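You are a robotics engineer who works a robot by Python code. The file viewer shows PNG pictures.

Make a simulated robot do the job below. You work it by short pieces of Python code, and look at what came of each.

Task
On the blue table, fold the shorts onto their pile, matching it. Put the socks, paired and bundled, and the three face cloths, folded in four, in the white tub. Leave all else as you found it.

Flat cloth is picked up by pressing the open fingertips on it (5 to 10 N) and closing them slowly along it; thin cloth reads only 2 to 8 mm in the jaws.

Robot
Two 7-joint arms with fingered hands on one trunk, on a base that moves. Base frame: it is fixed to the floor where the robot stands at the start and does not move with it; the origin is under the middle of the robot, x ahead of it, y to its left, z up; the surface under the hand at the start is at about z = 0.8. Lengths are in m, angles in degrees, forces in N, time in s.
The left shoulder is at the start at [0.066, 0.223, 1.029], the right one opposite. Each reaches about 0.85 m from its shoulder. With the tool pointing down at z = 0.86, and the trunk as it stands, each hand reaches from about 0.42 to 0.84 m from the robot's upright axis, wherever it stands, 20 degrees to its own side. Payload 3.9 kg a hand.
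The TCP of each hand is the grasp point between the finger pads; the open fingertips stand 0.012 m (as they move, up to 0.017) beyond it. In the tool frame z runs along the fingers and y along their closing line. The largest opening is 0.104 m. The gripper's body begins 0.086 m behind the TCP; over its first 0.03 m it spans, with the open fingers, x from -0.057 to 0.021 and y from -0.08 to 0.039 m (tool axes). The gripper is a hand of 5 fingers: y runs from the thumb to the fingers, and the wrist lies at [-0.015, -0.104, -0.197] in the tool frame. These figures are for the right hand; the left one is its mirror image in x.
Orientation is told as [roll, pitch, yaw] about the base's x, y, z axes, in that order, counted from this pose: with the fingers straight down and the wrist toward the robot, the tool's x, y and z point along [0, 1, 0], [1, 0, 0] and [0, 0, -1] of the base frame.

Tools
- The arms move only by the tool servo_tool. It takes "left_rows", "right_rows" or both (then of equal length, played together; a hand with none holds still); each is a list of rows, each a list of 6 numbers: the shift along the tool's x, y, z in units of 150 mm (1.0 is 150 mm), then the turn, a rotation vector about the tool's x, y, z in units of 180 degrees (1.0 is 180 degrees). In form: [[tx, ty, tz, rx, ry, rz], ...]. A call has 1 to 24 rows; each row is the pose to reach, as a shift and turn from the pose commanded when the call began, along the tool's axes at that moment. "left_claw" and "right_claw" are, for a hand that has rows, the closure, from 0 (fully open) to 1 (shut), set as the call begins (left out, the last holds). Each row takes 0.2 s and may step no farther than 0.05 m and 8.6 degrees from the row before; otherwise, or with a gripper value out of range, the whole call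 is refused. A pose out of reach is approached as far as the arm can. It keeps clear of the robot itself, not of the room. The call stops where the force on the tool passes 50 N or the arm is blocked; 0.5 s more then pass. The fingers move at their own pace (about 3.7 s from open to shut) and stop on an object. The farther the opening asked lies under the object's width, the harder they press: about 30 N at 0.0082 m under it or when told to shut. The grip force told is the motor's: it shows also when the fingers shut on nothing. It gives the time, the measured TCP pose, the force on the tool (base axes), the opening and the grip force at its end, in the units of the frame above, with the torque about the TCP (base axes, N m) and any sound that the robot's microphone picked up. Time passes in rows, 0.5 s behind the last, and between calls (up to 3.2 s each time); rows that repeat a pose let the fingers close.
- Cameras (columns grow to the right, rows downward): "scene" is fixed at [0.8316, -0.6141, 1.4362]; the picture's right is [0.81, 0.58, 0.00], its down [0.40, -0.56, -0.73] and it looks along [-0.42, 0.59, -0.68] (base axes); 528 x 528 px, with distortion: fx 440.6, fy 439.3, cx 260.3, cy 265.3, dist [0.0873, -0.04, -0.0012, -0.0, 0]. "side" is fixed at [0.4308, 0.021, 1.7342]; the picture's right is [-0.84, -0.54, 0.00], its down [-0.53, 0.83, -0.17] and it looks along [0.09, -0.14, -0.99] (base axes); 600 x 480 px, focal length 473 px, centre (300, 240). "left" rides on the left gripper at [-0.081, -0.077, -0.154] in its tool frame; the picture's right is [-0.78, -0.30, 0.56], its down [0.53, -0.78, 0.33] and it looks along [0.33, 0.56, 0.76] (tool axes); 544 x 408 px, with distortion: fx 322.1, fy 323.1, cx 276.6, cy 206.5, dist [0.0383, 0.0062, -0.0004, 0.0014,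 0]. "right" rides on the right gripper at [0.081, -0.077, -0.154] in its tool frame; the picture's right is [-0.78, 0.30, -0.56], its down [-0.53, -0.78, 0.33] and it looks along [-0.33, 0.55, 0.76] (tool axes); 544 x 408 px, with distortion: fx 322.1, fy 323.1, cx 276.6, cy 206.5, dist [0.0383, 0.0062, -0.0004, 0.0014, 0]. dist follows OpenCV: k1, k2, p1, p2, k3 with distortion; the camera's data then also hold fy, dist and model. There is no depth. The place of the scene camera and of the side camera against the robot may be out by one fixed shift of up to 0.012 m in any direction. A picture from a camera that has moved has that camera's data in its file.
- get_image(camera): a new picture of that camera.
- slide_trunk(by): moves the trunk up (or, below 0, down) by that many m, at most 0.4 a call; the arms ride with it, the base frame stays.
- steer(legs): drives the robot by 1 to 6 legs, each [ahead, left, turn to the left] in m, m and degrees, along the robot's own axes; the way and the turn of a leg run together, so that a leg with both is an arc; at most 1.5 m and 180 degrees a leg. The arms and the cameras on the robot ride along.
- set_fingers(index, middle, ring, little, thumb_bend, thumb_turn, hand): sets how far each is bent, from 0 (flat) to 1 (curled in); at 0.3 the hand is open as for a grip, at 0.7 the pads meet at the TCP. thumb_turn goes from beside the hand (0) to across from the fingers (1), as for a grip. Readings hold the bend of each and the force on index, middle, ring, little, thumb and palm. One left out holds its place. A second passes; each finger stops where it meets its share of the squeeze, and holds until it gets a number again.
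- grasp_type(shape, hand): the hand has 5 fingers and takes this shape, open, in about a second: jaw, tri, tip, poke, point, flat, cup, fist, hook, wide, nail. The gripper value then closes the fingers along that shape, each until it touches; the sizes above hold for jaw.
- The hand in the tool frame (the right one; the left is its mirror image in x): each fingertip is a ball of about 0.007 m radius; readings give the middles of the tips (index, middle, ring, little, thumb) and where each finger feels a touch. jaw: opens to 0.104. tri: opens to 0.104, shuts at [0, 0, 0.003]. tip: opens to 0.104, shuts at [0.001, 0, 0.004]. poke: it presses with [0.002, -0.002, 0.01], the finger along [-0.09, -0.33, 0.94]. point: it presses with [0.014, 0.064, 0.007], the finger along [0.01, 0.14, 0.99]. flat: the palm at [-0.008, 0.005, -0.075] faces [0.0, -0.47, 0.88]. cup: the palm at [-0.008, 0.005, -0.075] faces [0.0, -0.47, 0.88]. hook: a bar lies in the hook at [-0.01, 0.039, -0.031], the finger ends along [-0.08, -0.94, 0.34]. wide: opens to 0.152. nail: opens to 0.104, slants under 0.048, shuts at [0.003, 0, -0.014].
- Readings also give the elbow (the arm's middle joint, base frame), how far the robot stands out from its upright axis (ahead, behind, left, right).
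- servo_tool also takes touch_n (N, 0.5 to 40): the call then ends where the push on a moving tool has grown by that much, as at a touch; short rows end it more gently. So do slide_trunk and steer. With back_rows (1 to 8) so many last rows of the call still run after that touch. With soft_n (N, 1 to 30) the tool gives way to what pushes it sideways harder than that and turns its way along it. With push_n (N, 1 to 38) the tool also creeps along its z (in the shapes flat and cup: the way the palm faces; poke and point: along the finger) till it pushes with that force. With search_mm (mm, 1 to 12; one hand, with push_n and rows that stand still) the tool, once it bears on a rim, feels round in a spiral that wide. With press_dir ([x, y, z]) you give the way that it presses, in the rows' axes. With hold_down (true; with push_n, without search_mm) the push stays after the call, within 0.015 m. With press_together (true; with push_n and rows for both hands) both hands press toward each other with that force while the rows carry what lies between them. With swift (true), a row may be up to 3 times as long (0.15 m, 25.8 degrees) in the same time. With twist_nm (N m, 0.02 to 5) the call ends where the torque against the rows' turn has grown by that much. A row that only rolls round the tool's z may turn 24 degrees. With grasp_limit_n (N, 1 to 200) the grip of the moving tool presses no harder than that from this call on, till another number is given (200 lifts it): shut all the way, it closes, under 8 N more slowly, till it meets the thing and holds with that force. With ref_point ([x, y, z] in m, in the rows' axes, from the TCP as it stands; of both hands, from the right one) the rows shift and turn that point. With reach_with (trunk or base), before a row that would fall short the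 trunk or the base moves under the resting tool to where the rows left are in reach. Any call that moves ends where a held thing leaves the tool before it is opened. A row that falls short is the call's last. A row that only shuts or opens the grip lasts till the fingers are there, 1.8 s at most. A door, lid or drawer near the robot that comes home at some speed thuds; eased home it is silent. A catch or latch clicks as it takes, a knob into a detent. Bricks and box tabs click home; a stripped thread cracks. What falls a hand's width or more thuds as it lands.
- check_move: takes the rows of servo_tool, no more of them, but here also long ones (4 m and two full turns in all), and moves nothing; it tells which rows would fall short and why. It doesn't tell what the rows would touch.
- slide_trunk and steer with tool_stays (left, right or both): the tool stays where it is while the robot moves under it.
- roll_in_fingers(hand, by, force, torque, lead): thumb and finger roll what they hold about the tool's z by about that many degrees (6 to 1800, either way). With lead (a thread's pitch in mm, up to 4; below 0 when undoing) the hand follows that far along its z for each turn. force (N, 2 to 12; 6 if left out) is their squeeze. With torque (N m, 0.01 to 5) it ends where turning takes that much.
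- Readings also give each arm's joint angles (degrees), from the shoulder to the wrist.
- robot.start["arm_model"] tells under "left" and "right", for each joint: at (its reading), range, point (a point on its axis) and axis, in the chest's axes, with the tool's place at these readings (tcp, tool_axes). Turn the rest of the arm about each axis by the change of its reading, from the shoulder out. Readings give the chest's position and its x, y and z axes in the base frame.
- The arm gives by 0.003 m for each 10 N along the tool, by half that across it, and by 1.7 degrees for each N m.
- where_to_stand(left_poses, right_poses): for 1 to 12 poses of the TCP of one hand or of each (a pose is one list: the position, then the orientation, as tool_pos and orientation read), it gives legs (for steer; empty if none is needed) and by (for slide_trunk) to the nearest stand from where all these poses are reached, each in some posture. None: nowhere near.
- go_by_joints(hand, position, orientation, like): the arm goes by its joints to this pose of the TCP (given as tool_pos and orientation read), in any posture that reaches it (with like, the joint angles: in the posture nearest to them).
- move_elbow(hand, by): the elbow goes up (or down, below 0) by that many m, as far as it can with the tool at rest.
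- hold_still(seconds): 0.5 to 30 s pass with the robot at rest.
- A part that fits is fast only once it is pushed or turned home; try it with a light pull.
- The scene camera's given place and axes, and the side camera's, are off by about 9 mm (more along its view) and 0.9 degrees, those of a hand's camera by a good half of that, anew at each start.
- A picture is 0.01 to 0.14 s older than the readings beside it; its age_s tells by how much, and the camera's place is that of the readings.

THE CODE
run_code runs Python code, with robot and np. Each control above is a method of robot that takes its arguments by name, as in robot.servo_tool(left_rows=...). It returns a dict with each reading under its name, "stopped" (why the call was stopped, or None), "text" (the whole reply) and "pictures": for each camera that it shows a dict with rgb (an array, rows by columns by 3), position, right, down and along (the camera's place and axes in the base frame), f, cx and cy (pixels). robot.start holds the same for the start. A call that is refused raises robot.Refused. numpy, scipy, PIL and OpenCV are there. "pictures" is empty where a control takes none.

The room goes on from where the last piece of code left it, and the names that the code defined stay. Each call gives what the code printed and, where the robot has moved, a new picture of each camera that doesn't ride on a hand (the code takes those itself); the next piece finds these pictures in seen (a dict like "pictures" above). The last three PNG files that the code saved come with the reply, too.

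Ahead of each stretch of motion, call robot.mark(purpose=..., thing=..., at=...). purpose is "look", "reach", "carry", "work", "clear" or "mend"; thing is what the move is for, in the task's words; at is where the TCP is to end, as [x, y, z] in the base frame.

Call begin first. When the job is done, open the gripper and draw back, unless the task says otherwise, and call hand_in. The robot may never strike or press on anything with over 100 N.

Request:
begin()

```text
The code runs in /workdir/runs/start0.
time: 0.0
left_tool_pos: [0.4841, 0.0465, 0.9416]
left_orientation: [0.0, 0.1, 0.0]
left_contact_force: [0.0, 0.0, 0.0]
left_moment: [0.0, 0.0, 0.0]
left_gripper_width: 0.1037
left_finger_force: 0.1
left_shape: jaw
left_bend: [0.3, 0.3, 0.3, 0.3, 0.3, 0.97]
left_finger forces: [0.0, 0.0, 0.1, 0.0, 0.0, 0.0]
left_fingertips: [[-0.0056, 0.0576, 0.0032], [0.0111, 0.0589, 0.0045], [0.0287, 0.0607, 0.0003], [0.0435, 0.0574, -0.0188], [0.0003, -0.0589, 0.0011]]
left_joint angles: [112.7, 28.3, -81.0, 116.0, 68.2, -96.4, 84.7]
left_elbow: [0.357, 0.361, 1.091]
right_tool_pos: [0.3767, -0.3353, 0.9392]
right_orientation: [0.0, 0.1, 0.0]
right_contact_force: [0.0, 0.0, 0.0]
right_moment: [0.0, 0.0, 0.0]
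right_gripper_width: 0.1037
right_finger_force: 0.0
right_shape: jaw
right_bend: [0.3, 0.3, 0.3, 0.3, 0.3, 0.97]
right_finger forces: [0.0, 0.1, 0.0, 0.1, 0.1, 0.1]
right_fingertips: [[0.0068, 0.0579, 0.0028], [-0.011, 0.0594, 0.0047], [-0.0287, 0.0596, 0.0008], [-0.0434, 0.0569, -0.0191], [-0.0002, -0.0588, 0.0019]]
right_joint angles: [33.5, 125.1, -12.9, 137.9, 94.5, -45.9, 46.7]
right_elbow: [0.014, -0.494, 1.207]
trunk travel left (down, up): [-0.156, 0.235]
robot x, y, heading: [-0.001, -0.0011, -0.1]
stands out: [0.56, 0.43, 0.42, 0.58]
chest position: [0.028, -0.0012, 1.0361]
chest axes: [[0.9804, 0.0003, -0.1972], [0.0, 1.0, 0.0012], [0.1972, -0.0011, 0.9804]]
at 0 s; pictures: scene, side
```

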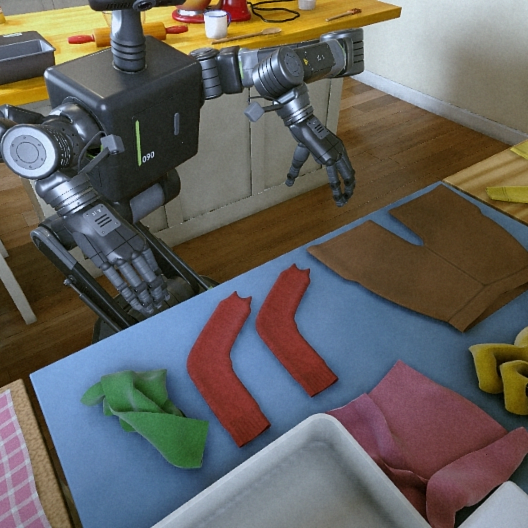

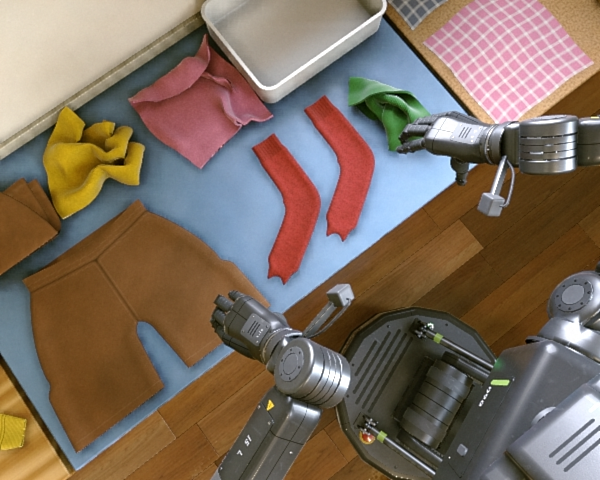

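```python
import os, json
from PIL import Image
print(robot.start.keys())
print(robot.start['arm_model'])
P={}
for c in ['scene','side','left','right']:
    r=robot.get_image(camera=c)
    print(r['text'])
    P[c]=r['pictures'][c]
    print({k:v for k,v in P[c].items() if k!='rgb'})
Image.fromarray(P['scene']['rgb']).resize((1320,1320),Image.LANCZOS).save('scene_big.png')
Image.fromarray(P['side']['rgb']).resize((1500,1200),Image.LANCZOS).save('side_big.png')
Image.fromarray(np.hstack([P['left']['rgb'],P['right']['rgb']])).resize((1632,612),Image.LANCZOS).save('hands.png')
print(os.getcwd(), os.listdir('.'))
```

```text
dict_keys(['stopped', 'text', 'time', 'left_tool_pos', 'left_orientation', 'left_contact_force', 'left_moment', 'left_gripper_width', 'left_finger_force', 'left_shape', 'left_bend', 'left_finger forces', 'left_fingertips', 'left_joint angles', 'left_elbow', 'right_tool_pos', 'right_orientation', 'right_contact_force', 'right_moment', 'right_gripper_width', 'right_finger_force', 'right_shape', 'right_bend', 'right_finger forces', 'right_fingertips', 'right_joint angles', 'right_elbow', 'trunk travel left (down, up)', 'robot x, y, heading', 'stands out', 'chest position', 'chest axes', 'pictures', 'arm_model'])
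{'left': {'at': [112.73, 28.3, -81.01, 116.01, 68.23, -96.39, 84.73], 'range': [[-66.0, 170.0], [-23.0, 147.0], [-147.0, 147.0], [2.0, 144.0], [-164.0, 164.0], [-115.0, 115.0], [-172.0, 172.0]], 'point': [[0.0388, 0.1547, 0.0003], [0.0388, 0.2243, 0.0002], [0.1186, 0.2709, 0.0337], [0.3122, 0.3623, 0.1183], [0.3278, 0.2674, 0.1412], [0.3232, 0.064, 0.1709], [0.3643, 0.0639, 0.1343]], 'axis': [[-0.0002, -1.0, 0.0011], [-0.3875, 0.0011, 0.9219], [-0.8118, -0.4743, -0.3406], [0.451, -0.1387, -0.8817], [0.0226, 0.9893, -0.1441], [-0.6613, -0.0933, -0.7443], [-0.7476, 0.0013, 0.6641]], 'slides': [False, False, False, False, False, False, False], 'tcp': [0.4645, 0.0487, -0.0019], 'tool_axes': [[-0.0001, 1.0, -0.002], [0.9803, 0.0005, 0.1974], [0.1974, -0.0019, -0.9803]]}, 'right': {'at': [33.49, 125.08, -12.91, 137.95, 94.46, -45.86, 46.75], 'range': [[-66.0, 170.0], [-23.0, 147.0], [-147.0, 147.0], [2.0, 144.0], [-164.0, 164.0], [-115.0, 115.0], [-172.0, 172.0]], 'point': [[0.0387, -0.1523, 0.0006], [0.0387, -0.2218, 0.0007], [0.0075, -0.3022, 0.0479], [-0.0472, -0.4923, 0.1657], [0.0442, -0.4547, 0.1684], [0.2185, -0.3475, 0.1484], [0.2596, -0.3476, 0.1118]], 'axis': [[-0.0002, -1.0, 0.0011], [-0.8334, -0.0004, -0.5527], [-0.3179, -0.8177, 0.4799], [-0.2545, 0.5612, 0.7876], [0.8478, 0.5213, -0.0974], [0.4836, -0.6846, 0.5454], [0.7466, -0.0026, -0.6653]], 'slides': [False, False, False, False, False, False, False], 'tcp': [0.3596, -0.3331, -0.0246], 'tool_axes': [[0.0014, 1.0, -0.0024], [0.9806, -0.0009, 0.1959], [0.1959, -0.0026, -0.9806]]}}
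taken
{'position': array([ 0.8316, -0.6141,  1.4362]), 'right': array([0.8136, 0.5814, 0.    ]), 'down': array([ 0.397 , -0.5556, -0.7306]), 'along': array([-0.4247,  0.5944, -0.6829]), 'f': 440.6, 'cx': 260.3, 'cy': 265.3, 'fy': 439.3, 'dist': array([ 0.0873, -0.04  , -0.0012, -0.    ,  0.    ]), 'model': 'radial', 'age_s': 0.098}
taken
{'position': array([0.4308, 0.021 , 1.7342]), 'right': array([-0.8426, -0.5386,  0.    ]), 'down': array([-0.5309,  0.8306, -0.1678]), 'along': array([ 0.0904, -0.1414, -0.9858]), 'f': 472.9, 'cx': 300.0, 'cy': 240.0, 'age_s': 0.053}
taken
{'position': array([ 0.4077, -0.0344,  1.0951]), 'right': array([-0.2956, -0.7752, -0.5583]), 'down': array([-0.7773,  0.5349, -0.3313]), 'along': array([ 0.5554,  0.336 , -0.7607]), 'f': 322.1, 'cx': 276.6, 'cy': 206.5, 'fy': 323.1, 'dist': array([ 0.0383,  0.0062, -0.0004,  0.0014,  0.    ]), 'model': 'radial', 'age_s': 0.048}
taken
{'position': array([ 0.2998, -0.2536,  1.0933]), 'right': array([ 0.2964, -0.7771,  0.5552]), 'down': array([-0.7778, -0.5337, -0.3318]), 'along': array([ 0.5542, -0.3334, -0.7626]), 'f': 322.1, 'cx': 276.6, 'cy': 206.5, 'fy': 323.1, 'dist': array([ 0.0383,  0.0062, -0.0004,  0.0014,  0.    ]), 'model': 'radial', 'age_s': 0.043}
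/workdir/runs/start0 ['now.json', '.link', '.new', '.mark', 'side_big.png', '.shown', 'hands.png', 'printed.txt', 'scene_big.png', 'pics']
at 0 s; pictures: scene_big.png, side_big.png, hands.png
```

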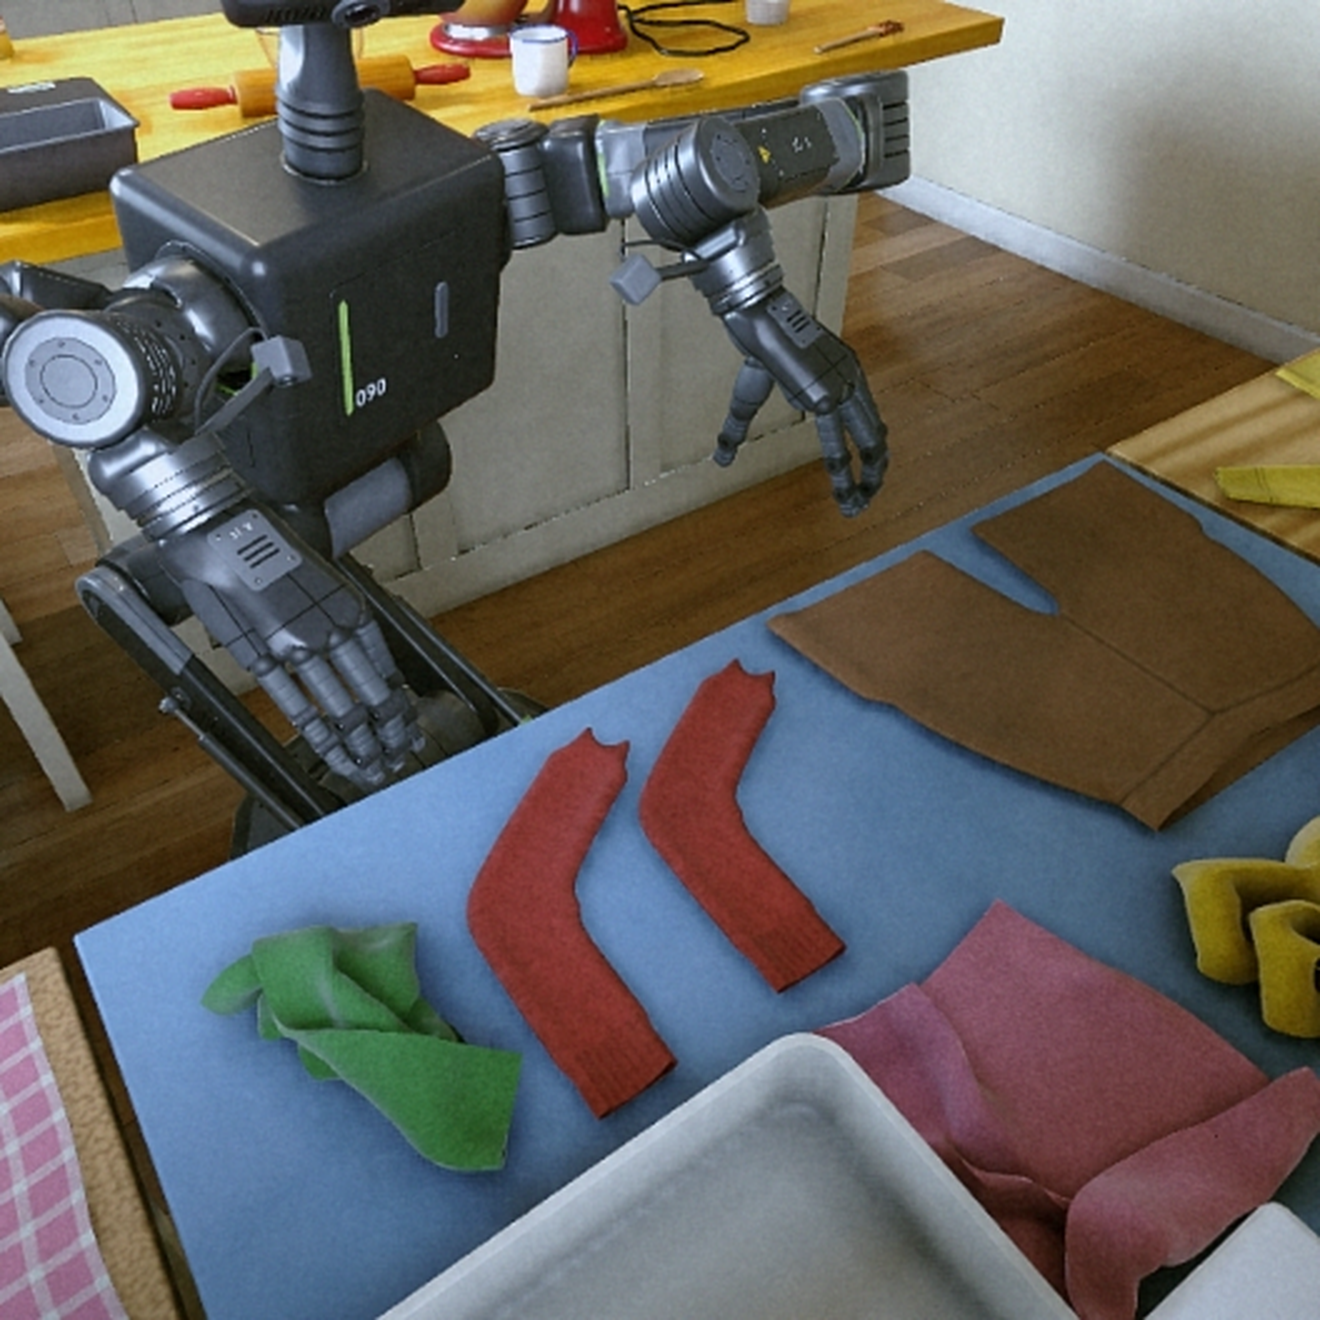

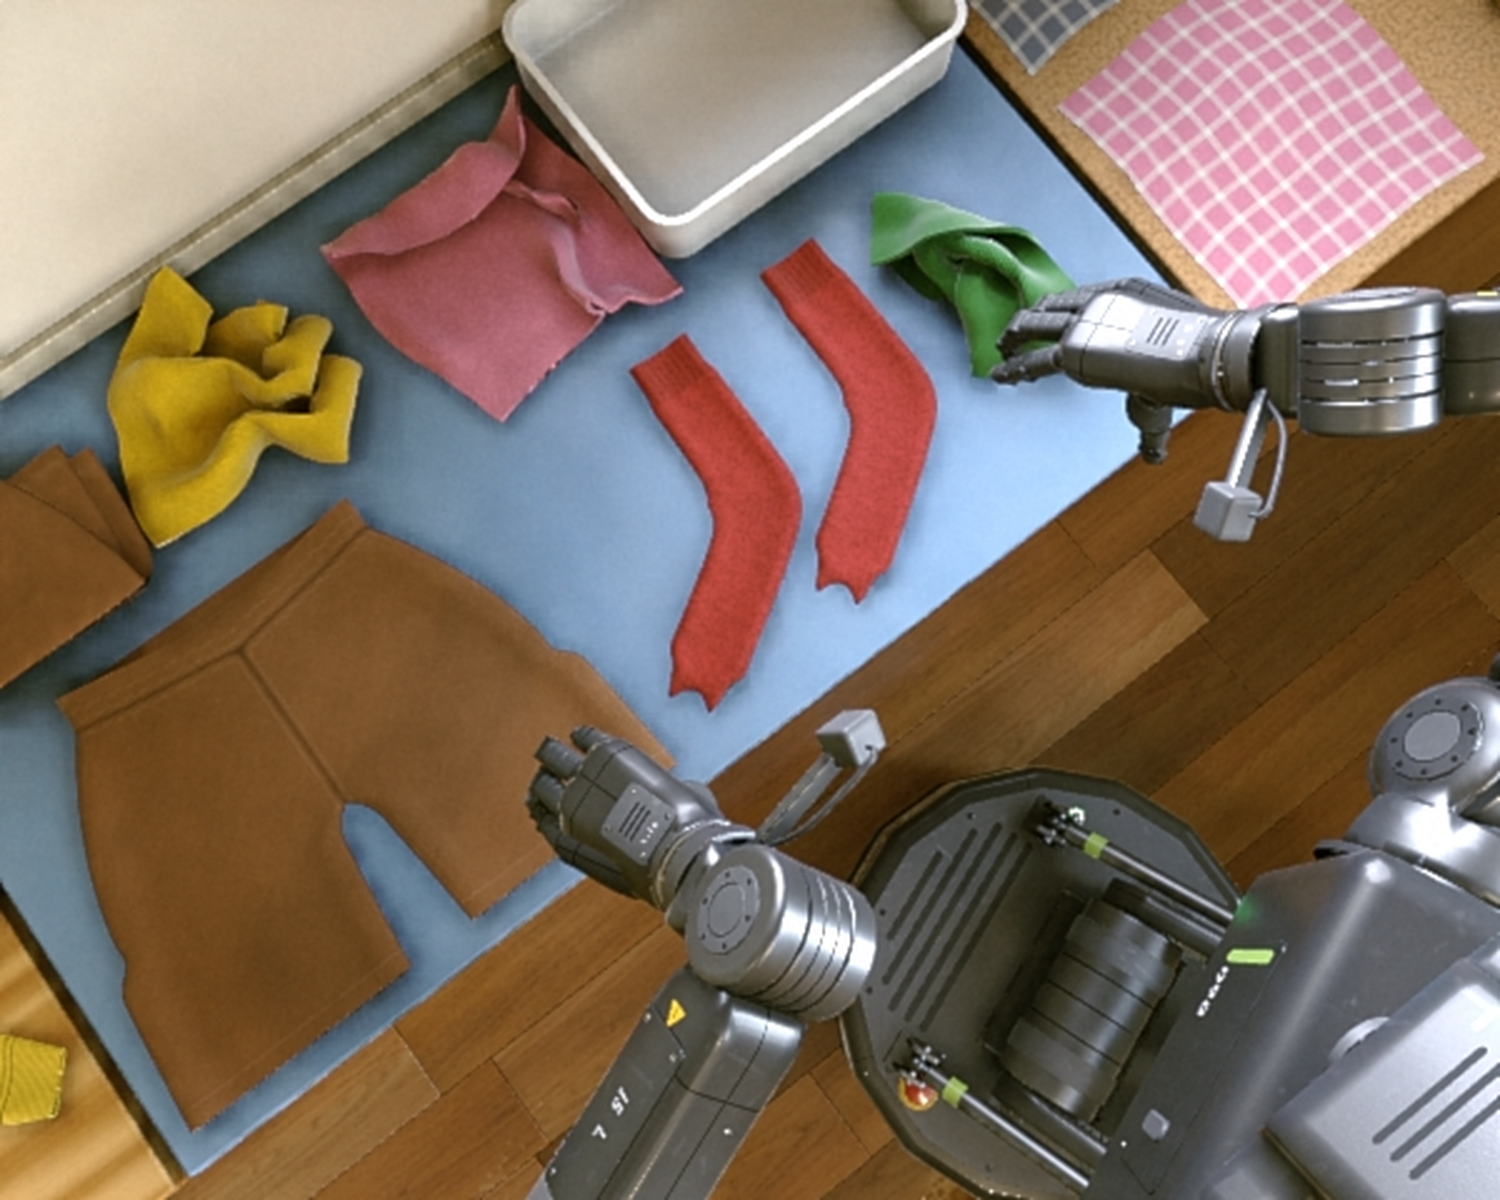

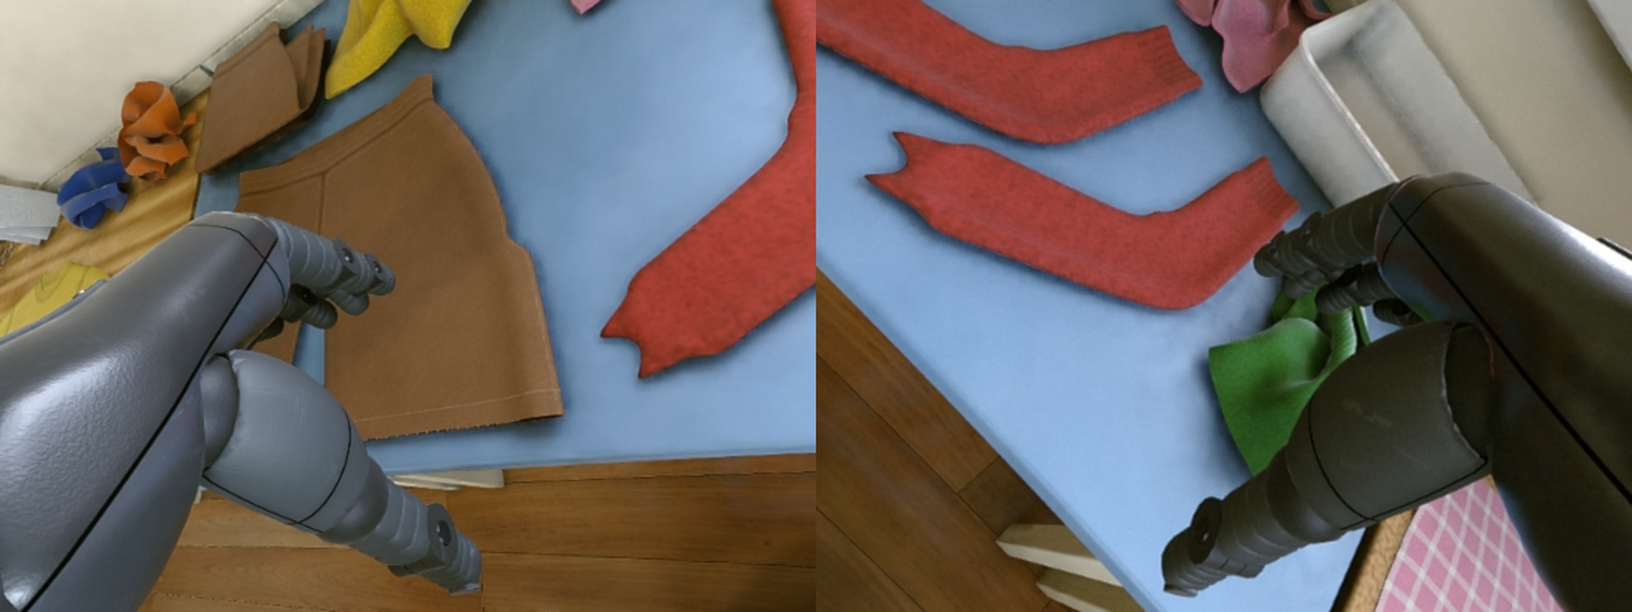

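```python
import cv2
from scipy.spatial.transform import Rotation as Rot
from PIL import ImageDraw
def camK(c):
    K=np.array([[c['f'],0,c['cx']],[0,c.get('fy',c['f']),c['cy']],[0,0,1.]])
    D=np.array(c.get('dist',np.zeros(5)),float)
    R=np.array([c['right'],c['down'],c['along']],float)
    return K,D,R,np.array(c['position'],float)
def proj(c,X):
    K,D,R,p=camK(c); X=np.atleast_2d(np.array(X,float))
    Y=(X-p)@R.T
    x=Y[:,0]/Y[:,2]; y=Y[:,1]/Y[:,2]; r2=x*x+y*y
    k=1+D[0]*r2+D[1]*r2**2+D[4]*r2**3
    xd=x*k+2*D[2]*x*y+D[3]*(r2+2*x*x); yd=y*k+D[2]*(r2+2*y*y)+2*D[3]*x*y
    uv=np.stack([K[0,0]*xd+K[0,2],K[1,1]*yd+K[1,2]],1)
    uv[(Y[:,2]<=0.01)|(r2>1.6)]=-1e4
    return uv
def ray(c,u,v):
    K,D,R,p=camK(c)
    xy=cv2.undistortPoints(np.array([[[u,v]]],float),K,D)[0,0]
    d=R.T@np.array([xy[0],xy[1],1.]); return p,d/np.linalg.norm(d)
def back(c,u,v,z=0.8):
    p,d=ray(c,u,v); return p+d*(z-p[2])/d[2]
def tri(obs):
    A=np.zeros((3,3));b=np.zeros(3)
    for c,u,v in obs:
        p,d=ray(c,u,v); M=np.eye(3)-np.outer(d,d); A+=M;b+=M@p
    X=np.linalg.solve(A,b)
    return X,[np.round(proj(c,X)[0]-[u,v],1) for c,u,v in obs]
def ortho(c,x0=0.2,x1=1.1,y0=-0.6,y1=0.7,z=0.8,s=1000,grid=0.1,name=None):
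    # picture: up=+x, left=+y
    W=int((y1-y0)*s);H=int((x1-x0)*s)
    yy,xx=np.meshgrid(y1-(np.arange(W)+.5)/s,x1-(np.arange(H)+.5)/s)
    uv=proj(c,np.stack([xx.ravel(),yy.ravel(),np.full(xx.size,z)],1)).astype(np.float32)
    im=cv2.remap(c['rgb'],uv[:,0].reshape(H,W),uv[:,1].reshape(H,W),cv2.INTER_CUBIC)
    I=Image.fromarray(im);d=ImageDraw.Draw(I,'RGBA')
    if grid:
        for x in np.arange(np.ceil(x0/grid)*grid,x1,grid):
            d.line([(0,(x1-x)*s),(W,(x1-x)*s)],fill=(255,255,255,70));d.text((2,(x1-x)*s),'%.2f'%x,fill=(255,255,0))
        for y in np.arange(np.ceil(y0/grid)*grid,y1,grid):
            d.line([((y1-y)*s,0),((y1-y)*s,H)],fill=(255,255,255,70));d.text(((y1-y)*s+2,2),'%.2f'%y,fill=(255,255,0))
    if name:I.save(name)
    return I
ortho(P['side'],name='o_side.png');ortho(P['scene'],name='o_scene.png');ortho(P['left'],name='o_left.png')
for nm,a,b in [('toe',(711/2.5,711/2.5),(737/2.5,659/2.5)),('cuff',(631/2.5,369/2.5),(845/2.5,946/2.5)),('pinkc',(502/2.5,421/2.5),(999/2.5,899/2.5)),('tabc',(190/2.5,1176/2.5),(1102/2.5,452/2.5)),('waist',(345/2.5,499/2.5),(1159/2.5,831/2.5)),('cuff2',(762/2.5,274/2.5),(677/2.5,1064/2.5))]:
    print(nm,tri([(P['side'],a[0]-.3,a[1]-.3),(P['scene'],b[0]-.3,b[1]-.3)]))
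```

```text
toe (array([ 0.49529928, -0.02108524,  0.80816441]), [array([-0.3, -0. ]), array([-0.3,  0. ])])
cuff (array([ 0.70126461, -0.21918746,  0.81591118]), [array([-0.5, -0. ]), array([-0.6,  0. ])])
pinkc (array([ 0.76596022, -0.12631891,  0.8142324 ]), [array([-0.7, -0.1]), array([-0.9,  0. ])])
tabc (array([0.63182931, 0.47216728, 0.80366663]), [array([0.6, 0. ]), array([ 0.5, -0.1])])
waist (array([ 0.83399014, -0.00552993,  0.81356062]), [array([-0.1, -0. ]), array([-0.1,  0. ])])
cuff2 (array([ 0.6570113 , -0.34686567,  0.81290862]), [array([-0.9, -0. ]), array([-1.2, -0. ])])
at 0 s; pictures: o_side.png, o_scene.png, o_left.png
```

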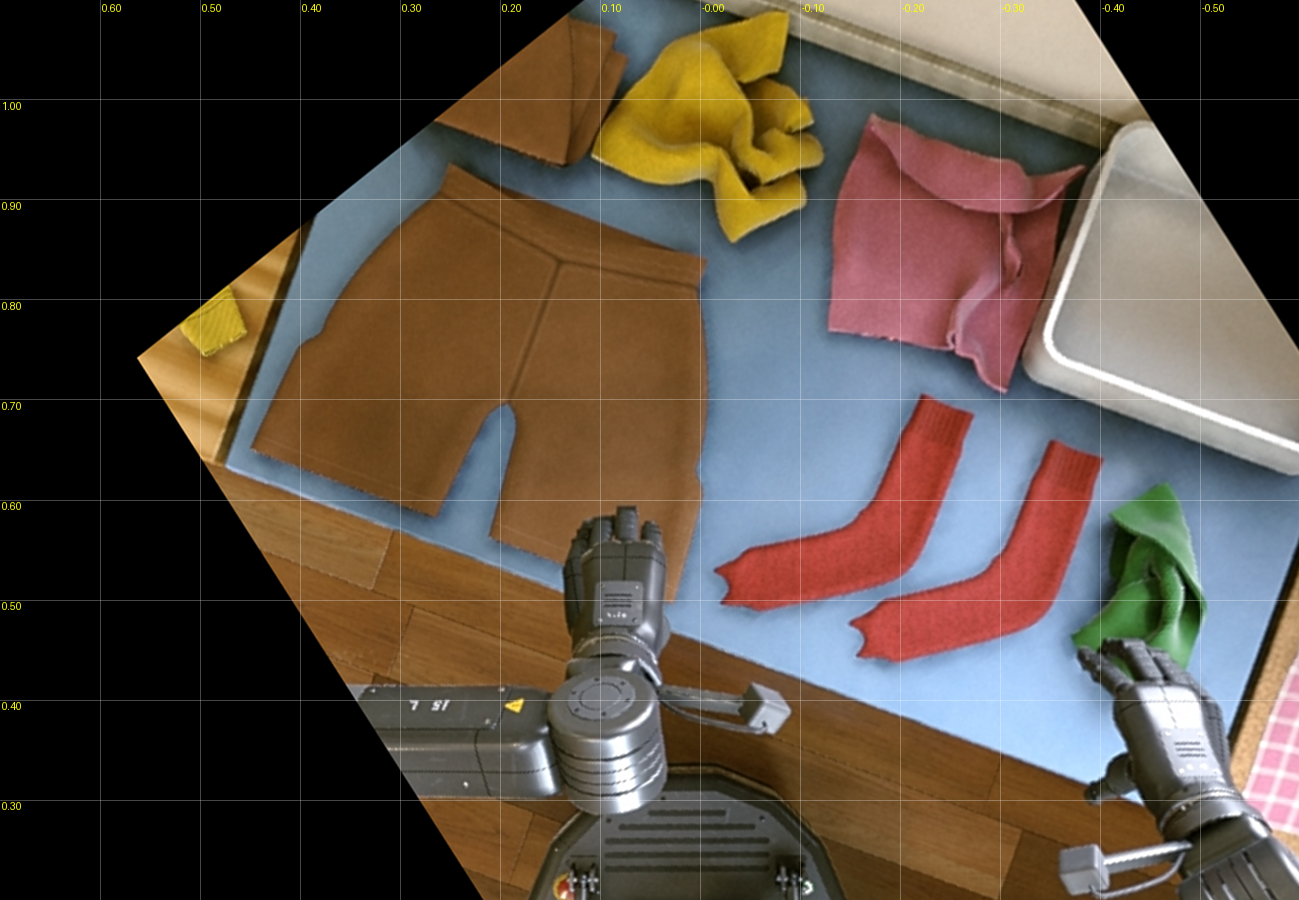

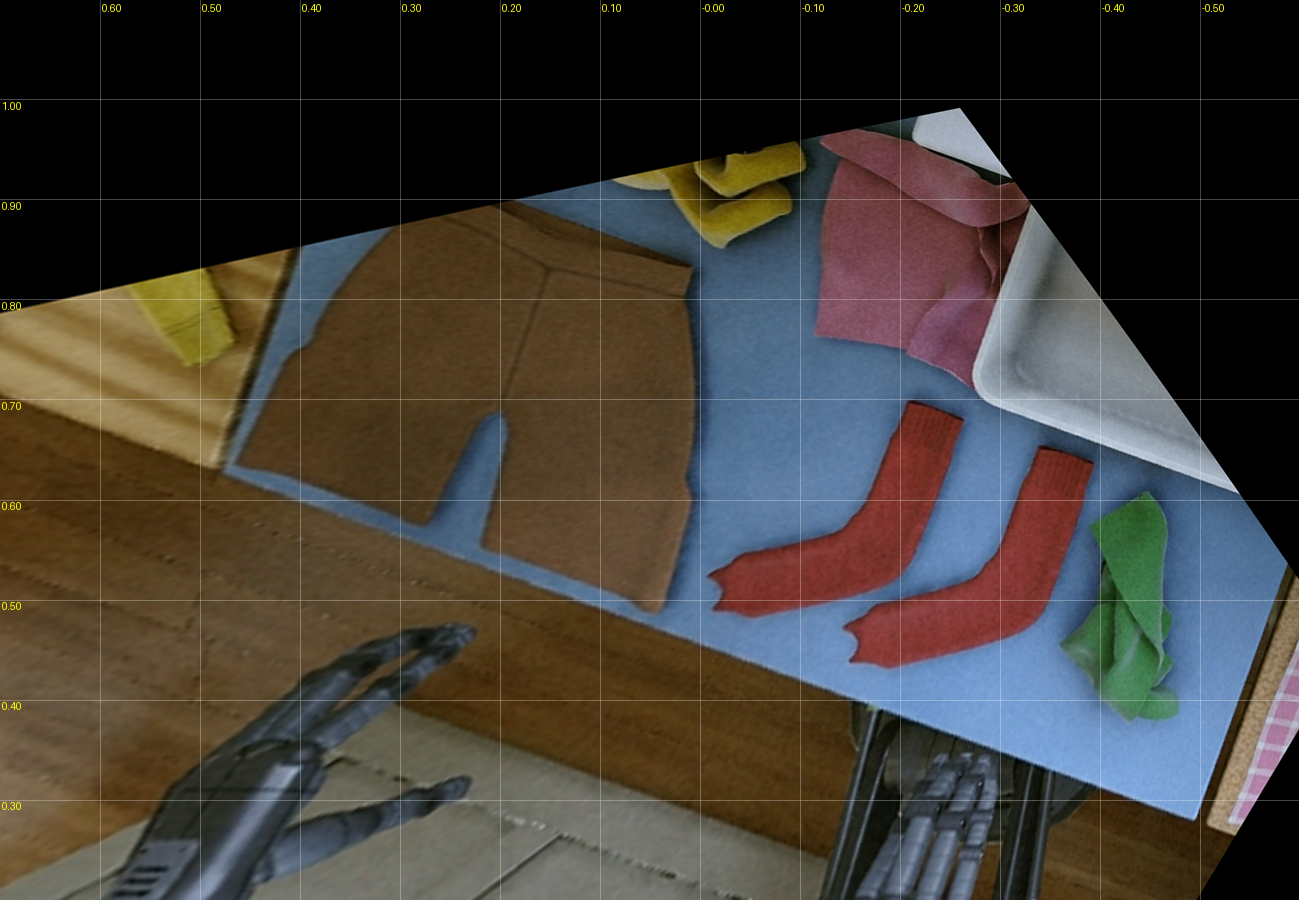

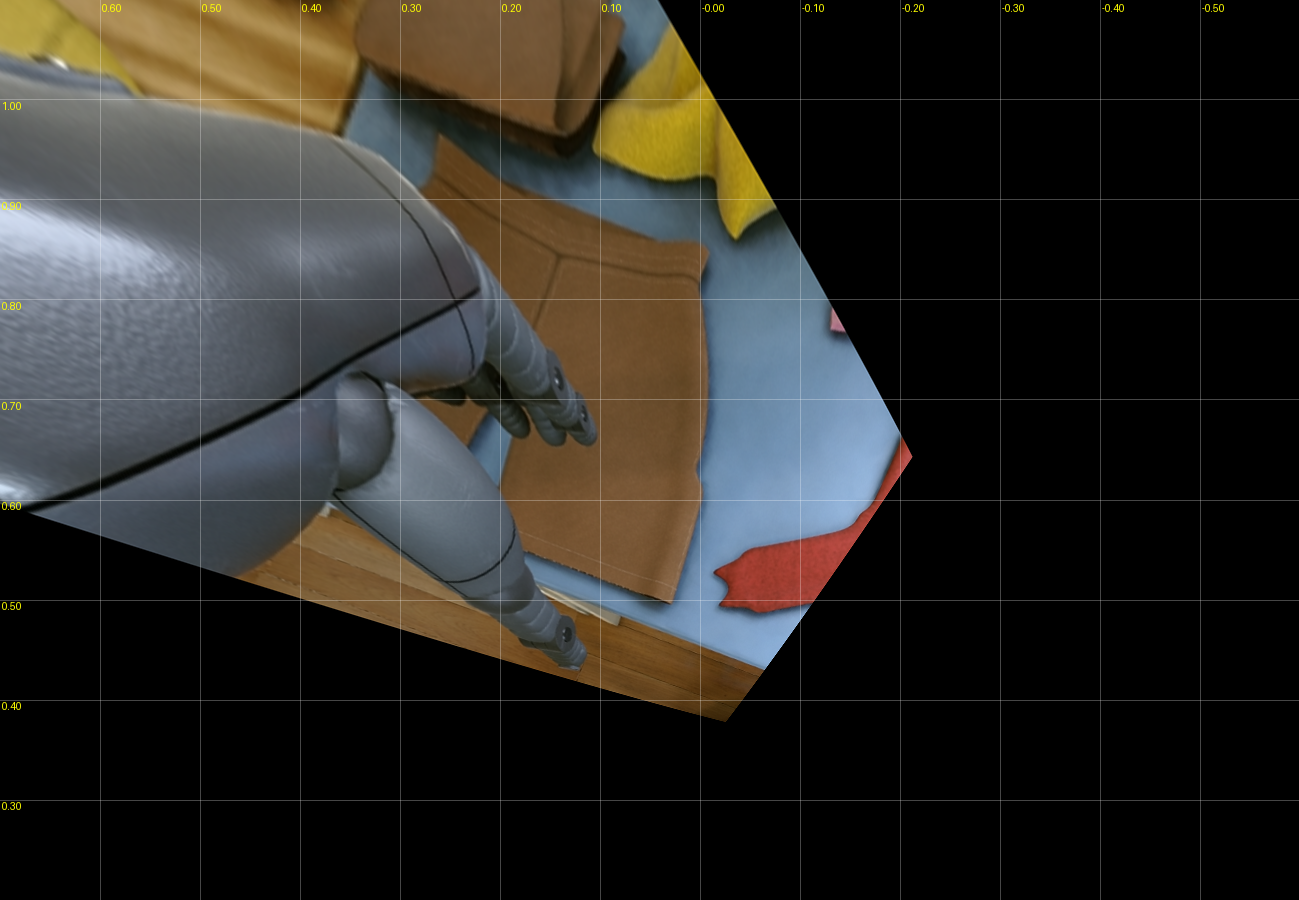

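```python
TH=-19.7
RT=Rot.from_euler('z',TH,degrees=True).as_matrix()   # table->base
def T2B(p): return np.array(p,float)@RT.T
def B2T(p): return np.array(p,float)@RT
def ortho(c,x0=0.35,x1=1.15,y0=-0.5,y1=0.8,z=0.805,s=1000,grid=0.1,name=None,gain=1.0,marks=None):
    W=int(round((y1-y0)*s));H=int(round((x1-x0)*s))
    yy,xx=np.meshgrid(y1-(np.arange(W)+.5)/s,x1-(np.arange(H)+.5)/s)
    uv=proj(c,T2B(np.stack([xx.ravel(),yy.ravel(),np.full(xx.size,z)],1))).astype(np.float32)
    im=cv2.remap(c['rgb'],uv[:,0].reshape(H,W),uv[:,1].reshape(H,W),cv2.INTER_CUBIC)
    if gain!=1: im=np.clip(im*float(gain),0,255).astype(np.uint8)
    I=Image.fromarray(im);d=ImageDraw.Draw(I,'RGBA')
    if grid:
        for x in np.arange(np.ceil(x0/grid-1e-6)*grid,x1,grid):
            d.line([(0,(x1-x)*s),(W,(x1-x)*s)],fill=(255,255,255,60));d.text((2,(x1-x)*s),'%.2f'%x,fill=(255,255,0))
        for y in np.arange(np.ceil(y0/grid-1e-6)*grid,y1,grid):
            d.line([((y1-y)*s,0),((y1-y)*s,H)],fill=(255,255,255,60));d.text(((y1-y)*s+2,2),'%.2f'%y,fill=(255,255,0))
    for m in (marks or []):
        a,b=(y1-m[1])*s,(x1-m[0])*s; d.ellipse([a-4,b-4,a+4,b+4],outline=(0,255,255,255))
    if name:I.save(name)
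    return I
def crop(c,u0,v0,u1,v1,k=5,name=None,gain=1.0,ticks=20):
    im=np.clip(c['rgb'][v0:v1,u0:u1]*float(gain),0,255).astype(np.uint8)
    I=Image.fromarray(im).resize(((u1-u0)*k,(v1-v0)*k),Image.BICUBIC);d=ImageDraw.Draw(I,'RGBA')
    if ticks:
        for u in range(-(-u0//ticks)*ticks,u1,ticks): d.line([((u-u0+.5)*k,0),((u-u0+.5)*k,8)],fill=(255,255,0));d.text(((u-u0+.5)*k+2,8),str(u),fill=(255,255,0))
        for v in range(-(-v0//ticks)*ticks,v1,ticks): d.line([(0,(v-v0+.5)*k),(8,(v-v0+.5)*k)],fill=(255,255,0));d.text((10,(v-v0+.5)*k-4),str(v),fill=(255,255,0))
    if name:I.save(name)
    return I
ortho(P['side'],name='a.png')
crop(P['left'],110,0,260,130,8,'b.png',1.5)
crop(P['side'],0,160,100,300,8,'c.png',1.5)
```

```text
at 0 s; pictures: a.png, b.png, c.png
```

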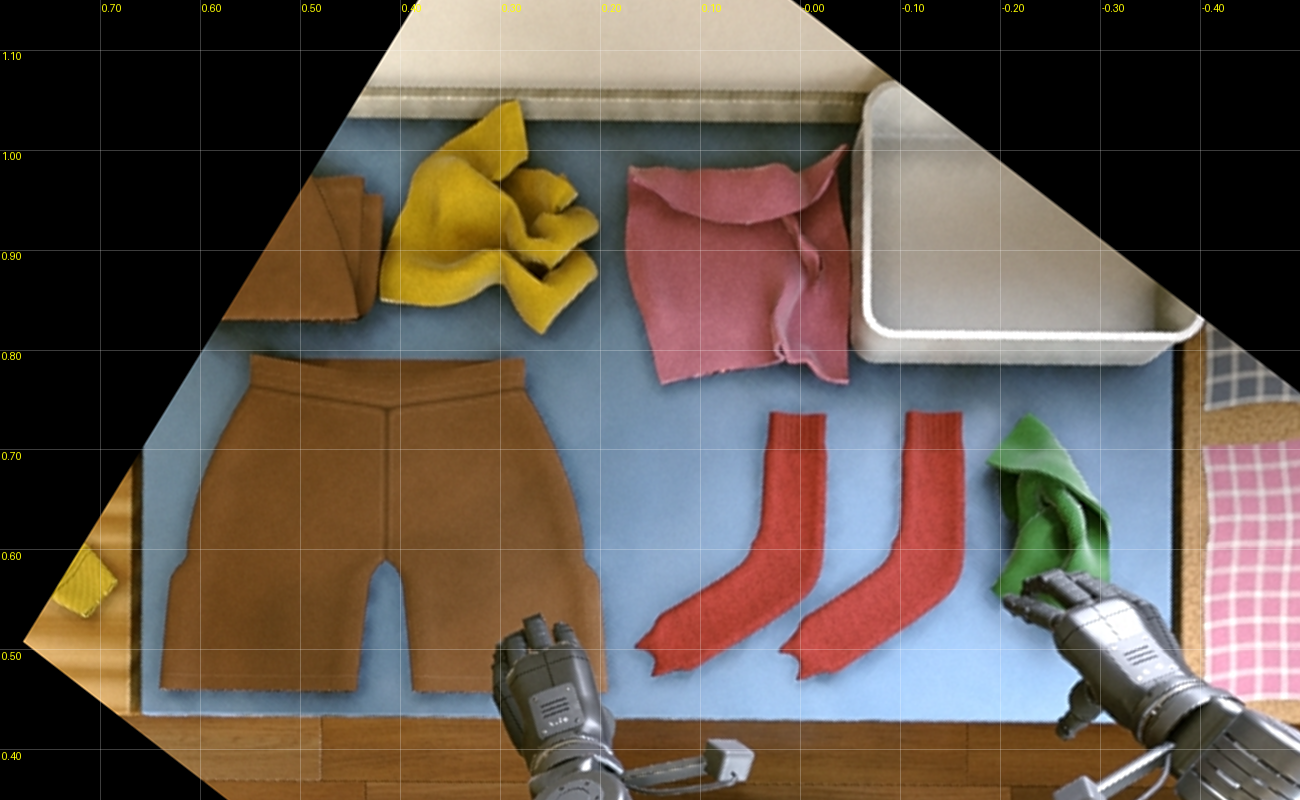

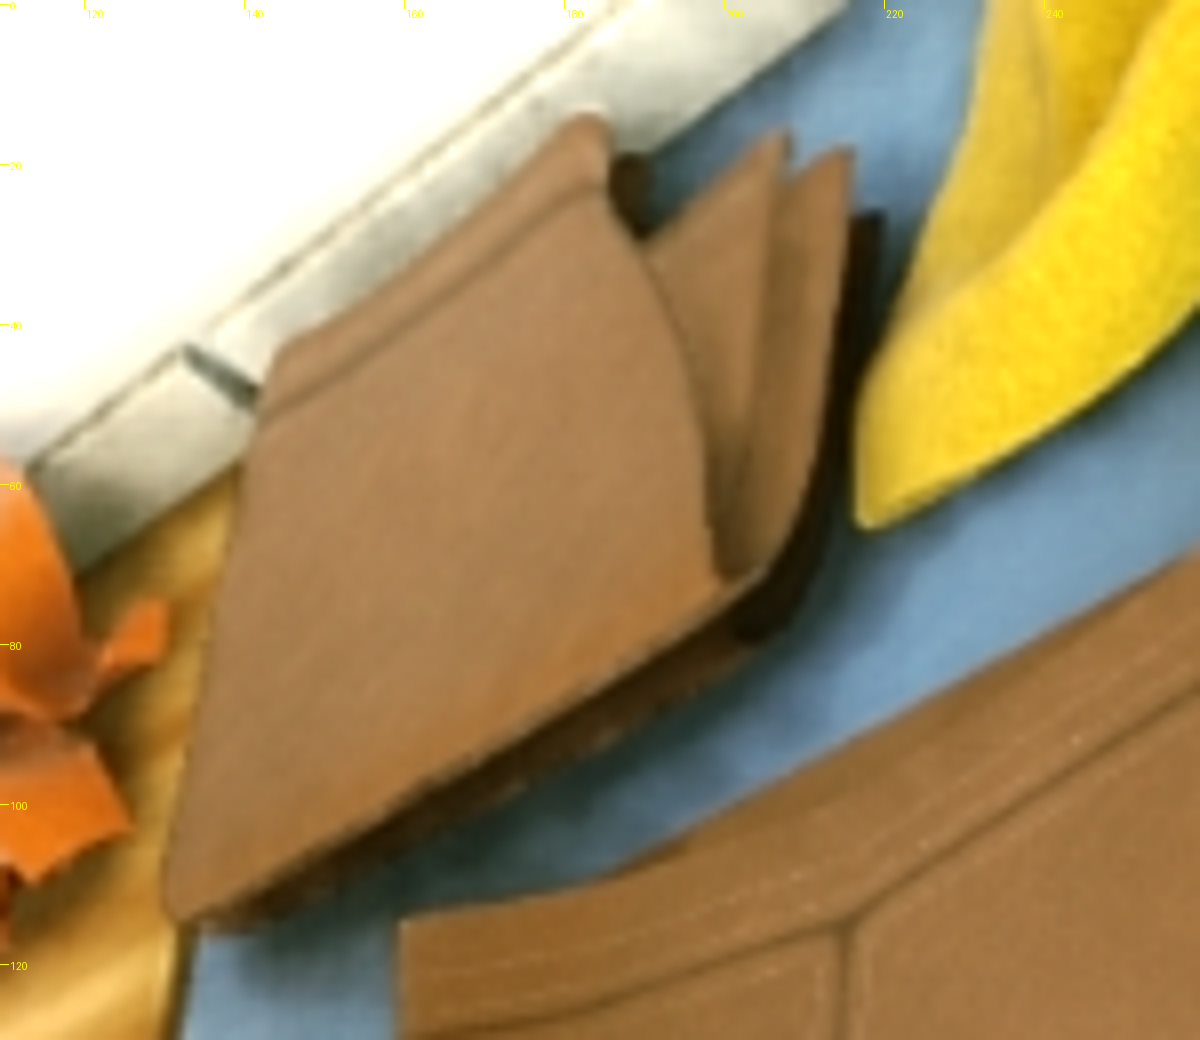

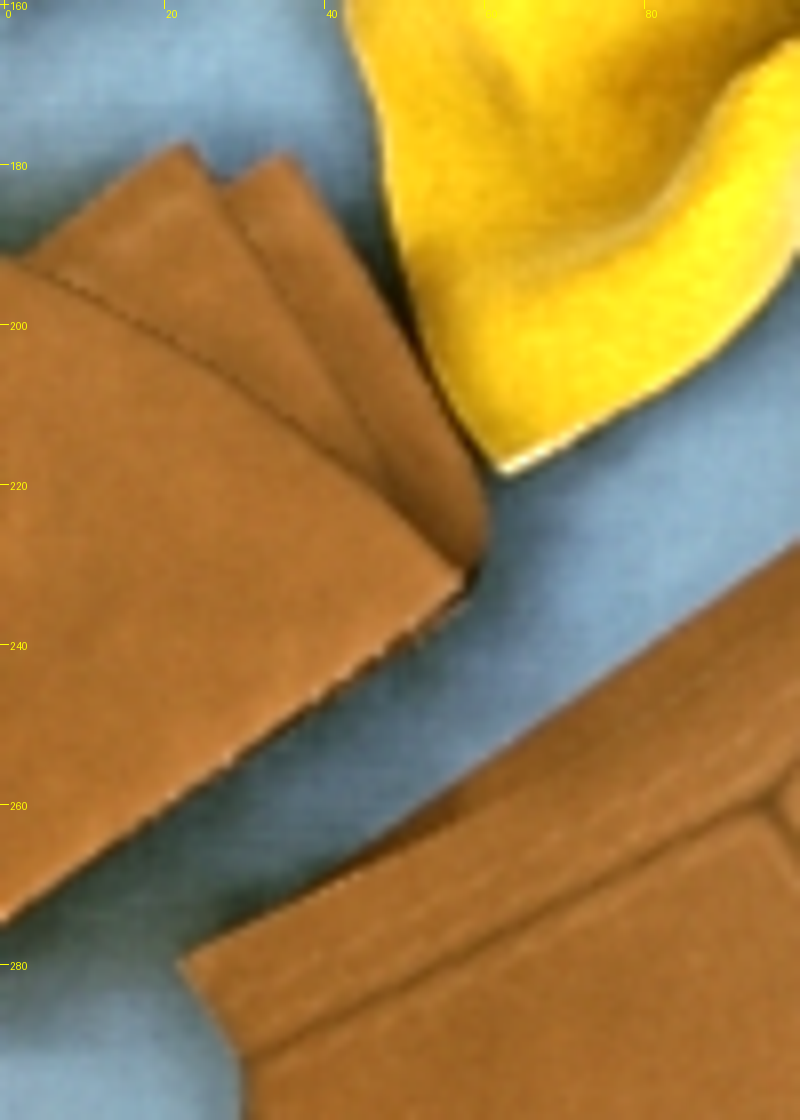

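```python
from scipy.optimize import least_squares
R0=np.array([[0,1,0],[1,0,0],[0,0,-1.]]).T
def ori2R(o): return Rot.from_euler('xyz',o,degrees=True).as_matrix()@R0
def R2ori(R): return Rot.from_matrix(R@R0.T).as_euler('xyz',degrees=True)
def RTool(yaw=0,pitch=0,roll=0):   # in table frame; pitch<0 swings fingers forward (away from wrist)
    return Rot.from_euler('xyz',[roll,pitch,yaw],degrees=True).as_matrix()@R0
AM=robot.start['arm_model']
def rodr(a,t):
    K=np.array([[0,-a[2],a[1]],[a[2],0,-a[0]],[-a[1],a[0],0]]);return np.eye(3)+np.sin(t)*K+(1-np.cos(t))*K@K
for h in AM:
    AM[h]['_a']=np.array(AM[h]['axis'])/np.linalg.norm(AM[h]['axis'],axis=1)[:,None];AM[h]['_p']=np.array(AM[h]['point']);AM[h]['_r']=np.array(AM[h]['range'])
def fk(h,q):
    m=AM[h];R=np.eye(3);t=np.zeros(3);pts=[];axs=[]
    for i in range(7):
        a=m['_a'][i];p=m['_p'][i]
        pts.append(R@p+t);axs.append(R@a)
        Ri=rodr(a,np.radians(q[i]-m['at'][i]));t=R@(p-Ri@p)+t;R=R@Ri
    return R@np.array(m['tcp'])+t,R@np.array(m['tool_axes']).T,np.array(pts),np.array(axs)
def ik(h,p,R,q0,it=60):
    q=np.array(q0,float);lo,hi=AM[h]['_r'].T
    for k in range(it):
        x,Rx,pts,axs=fk(h,q)
        e=np.r_[p-x,0.3*Rot.from_matrix(R@Rx.T).as_rotvec()]
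        J=np.vstack([np.cross(axs,x-pts).T,0.3*axs.T])
        mid=(lo+hi)/2;z=np.radians(-((q-mid)/((hi-lo)/2))**5*6)
        Jp=J.T@np.linalg.inv(J@J.T+1e-4*np.eye(6))
        dq=Jp@e+(np.eye(7)-Jp@J)@z*(k<it-10)
        dq*=min(1,0.3/(np.abs(dq).max()+1e-9))
        q=np.clip(q+np.degrees(dq),lo+2,hi-2)
    x,Rx,pts,axs=fk(h,q)
    e=np.r_[p-x,0.3*Rot.from_matrix(R@Rx.T).as_rotvec()]
    return q,np.linalg.norm(e),pts
S=robot.start
CH0=np.array(S['chest position']);CR0=np.array(S['chest axes']).T
def chest_at(u,v,hd,dz=0):  # table frame
    Rz=Rot.from_euler('z',hd,degrees=True).as_matrix()
    return Rz@(CH0+[0.001,0.001,dz])+[u,v,0],Rz@CR0
def try_path(h,stand,poses,q0=None,verbose=True):
    c,C=chest_at(*stand);q=AM[h]['at'] if q0 is None else q0;out=[]
    for p,R in poses:
        q,e,pts=ik(h,C.T@(np.array(p)-c),C.T@R,q)
        lo,hi=AM[h]['_r'].T
        out.append((e,np.minimum(q-lo,hi-q).min()))
        if verbose: print(h,np.round(p,3),'err %.3f'%e,np.round(q),'elbow',np.round(C@pts[3]+c,2))
    return out
for stand in [(0.15,0.38,0,0),(0.12,0.38,-15,0)]:
    print(stand)
    try_path('left',stand,[((0.775,0.54,0.815),RTool(-70)),((0.775,0.414,0.94),RTool(-70)),((0.775,0.283,0.825),RTool(-70))])
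    try_path('right',stand,[((0.48,0.62,0.815),RTool(80)),((0.48,0.414,1.0),RTool(80)),((0.48,0.2,0.825),RTool(80))])
stand=(0.15,0.38,15,0);print(stand)
try_path('right',stand,[((0.775,0.54,0.815),RTool(70)),((0.775,0.414,0.94),RTool(70)),((0.775,0.283,0.825),RTool(70))])
try_path('left',stand,[((0.48,0.62,0.815),RTool(-70)),((0.48,0.414,1.0),RTool(-70)),((0.48,0.2,0.825),RTool(-70))])
def PB(p,R): return list(np.round(T2B(p),4))+list(np.round(R2ori(RT@R),2))
r=robot.where_to_stand(left_poses=[PB((0.775,0.54,0.815),RTool(-70)),PB((0.775,0.283,0.825),RTool(-70))],right_poses=[PB((0.48,0.62,0.815),RTool(80)),PB((0.48,0.2,0.825),RTool(80))])
print(r['text'])
```

```text
(0.15, 0.38, 0, 0)
left [0.775 0.54  0.815] err 0.000 [ 89.  36. -70.  70. 100. -69. -41.] elbow [0.49 0.78 0.98]
left [0.775 0.414 0.94 ] err 0.000 [101.  20. -68.  65.  97. -77. -26.] elbow [0.53 0.7  1.04]
left [0.775 0.283 0.825] err 0.000 [ 92.   3. -72.  54.  86. -64. -23.] elbow [0.54 0.6  0.98]
right [0.48  0.62  0.815] err 0.343 [-64. 145.  80. 119.  63. -49.  54.] elbow [ 0.49 -0.01  1.1 ]
right [0.48  0.414 1.   ] err 0.031 [-40. 145.  84. 122. 120. -49.  10.] elbow [ 0.44 -0.01  1.2 ]
right [0.48  0.2   0.825] err 0.000 [-31. 110.  35. 137. 113. -39. -32.] elbow [ 0.31 -0.15  1.11]
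(0.12, 0.38, -15, 0)
left [0.775 0.54  0.815] err 0.000 [ 86.  58. -70.  78. 104. -66. -41.] elbow [0.49 0.79 0.99]
left [0.775 0.414 0.94 ] err 0.000 [100.  42. -68.  75.  97. -77. -22.] elbow [0.54 0.71 1.03]
left [0.775 0.283 0.825] err 0.000 [ 90.  25. -70.  68.  85. -64. -17.] elbow [0.56 0.62 0.98]
right [0.48  0.62  0.815] err 0.450 [-64. 145.  81. 118.  65. -46.  48.] elbow [ 0.35 -0.09  1.1 ]
right [0.48  0.414 1.   ] err 0.161 [-47. 145.  88. 109. 124. -50.  -5.] elbow [ 0.31 -0.08  1.17]
right [0.48  0.2   0.825] err 0.000 [-53. 136.  57. 119. 126. -38. -44.] elbow [ 0.29 -0.12  1.13]
(0.15, 0.38, 15, 0)
right [0.775 0.54  0.815] err 0.167 [-64. 145.  69.  75. 110. -39.  -8.] elbow [0.58 0.09 1.09]
right [0.775 0.414 0.94 ] err 0.000 [-53. 144.  68.  80. 123. -53. -20.] elbow [0.56 0.08 1.14]
right [0.775 0.283 0.825] err 0.000 [-54. 128.  52.  88. 130. -41. -40.] elbow [ 0.53 -0.01  1.11]
left [0.48  0.62  0.815] err 0.000 [ 86.  63. -76. 126. 101. -61. -27.] elbow [0.24 0.93 0.99]
left [0.48  0.414 1.   ] err 0.000 [112.  23. -67. 118. 103. -73.  16.] elbow [0.42 0.8  1.1 ]
left [0.48  0.2   0.825] err 0.000 [ 98. -13. -89. 101.  68. -60.  34.] elbow [0.48 0.61 1.01]
legs: [[0.3, 0.3, 0.0], [0.0, 0.0, -30.0]]
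by: 0.0
at 0 s; pictures: scene, side
```

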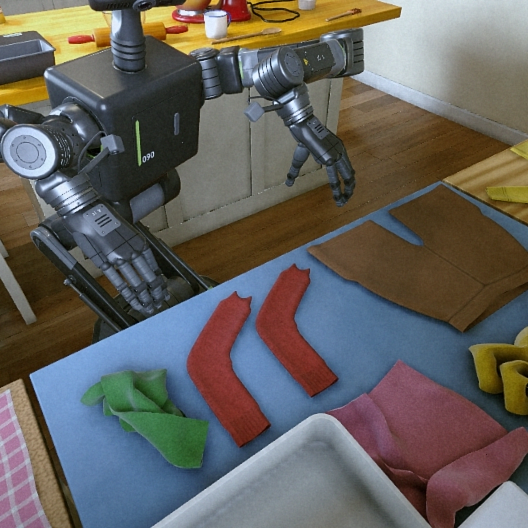

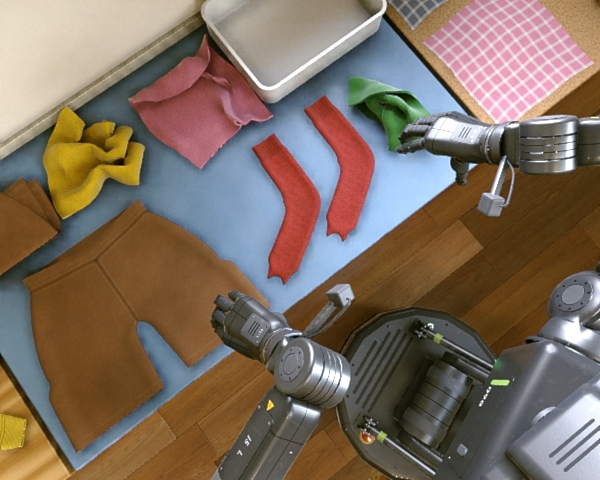

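```python
# mirrored posture of the left arm for the right arm
x,Rx,pts,axs=fk('left',AM['left']['at'])
M=np.diag([1,-1,1.])
xm=M@x+[0,0.0024,0];Rm=M@Rx@np.diag([-1,1,1.])
for s5 in (1,-1):
  for s6 in (1,-1):
    for s7 in (1,-1):
      for s3 in (1,-1):
        q=np.array(AM['left']['at'])*[1,1,s3,1,s5,s6,s7]
        y,Ry,_,_=fk('right',q)
        e=np.linalg.norm(y-xm)+np.linalg.norm(Ry-Rm)
        if e<0.3: print(s3,s5,s6,s7,e)
rng=np.random.default_rng(0)
c,C=chest_at(0.15,0.38,0,0)
for p,R in [((0.48,0.2,0.9),RTool(60))]:
    sols=[]
    for k in range(40):
        lo,hi=AM['right']['_r'].T
        q,e,pts=ik('right',C.T@(np.array(p)-c),C.T@R,rng.uniform(lo,hi),it=120)
        if e<1e-3 and all(np.abs(q-s).max()>25 for s in sols): sols.append(q);print(np.round(q),np.round(C@pts[3]+c,2))
```

```text
1 1 1 1 0.003402510511511523
at 0 s; pictures: none, as the robot has not moved
```

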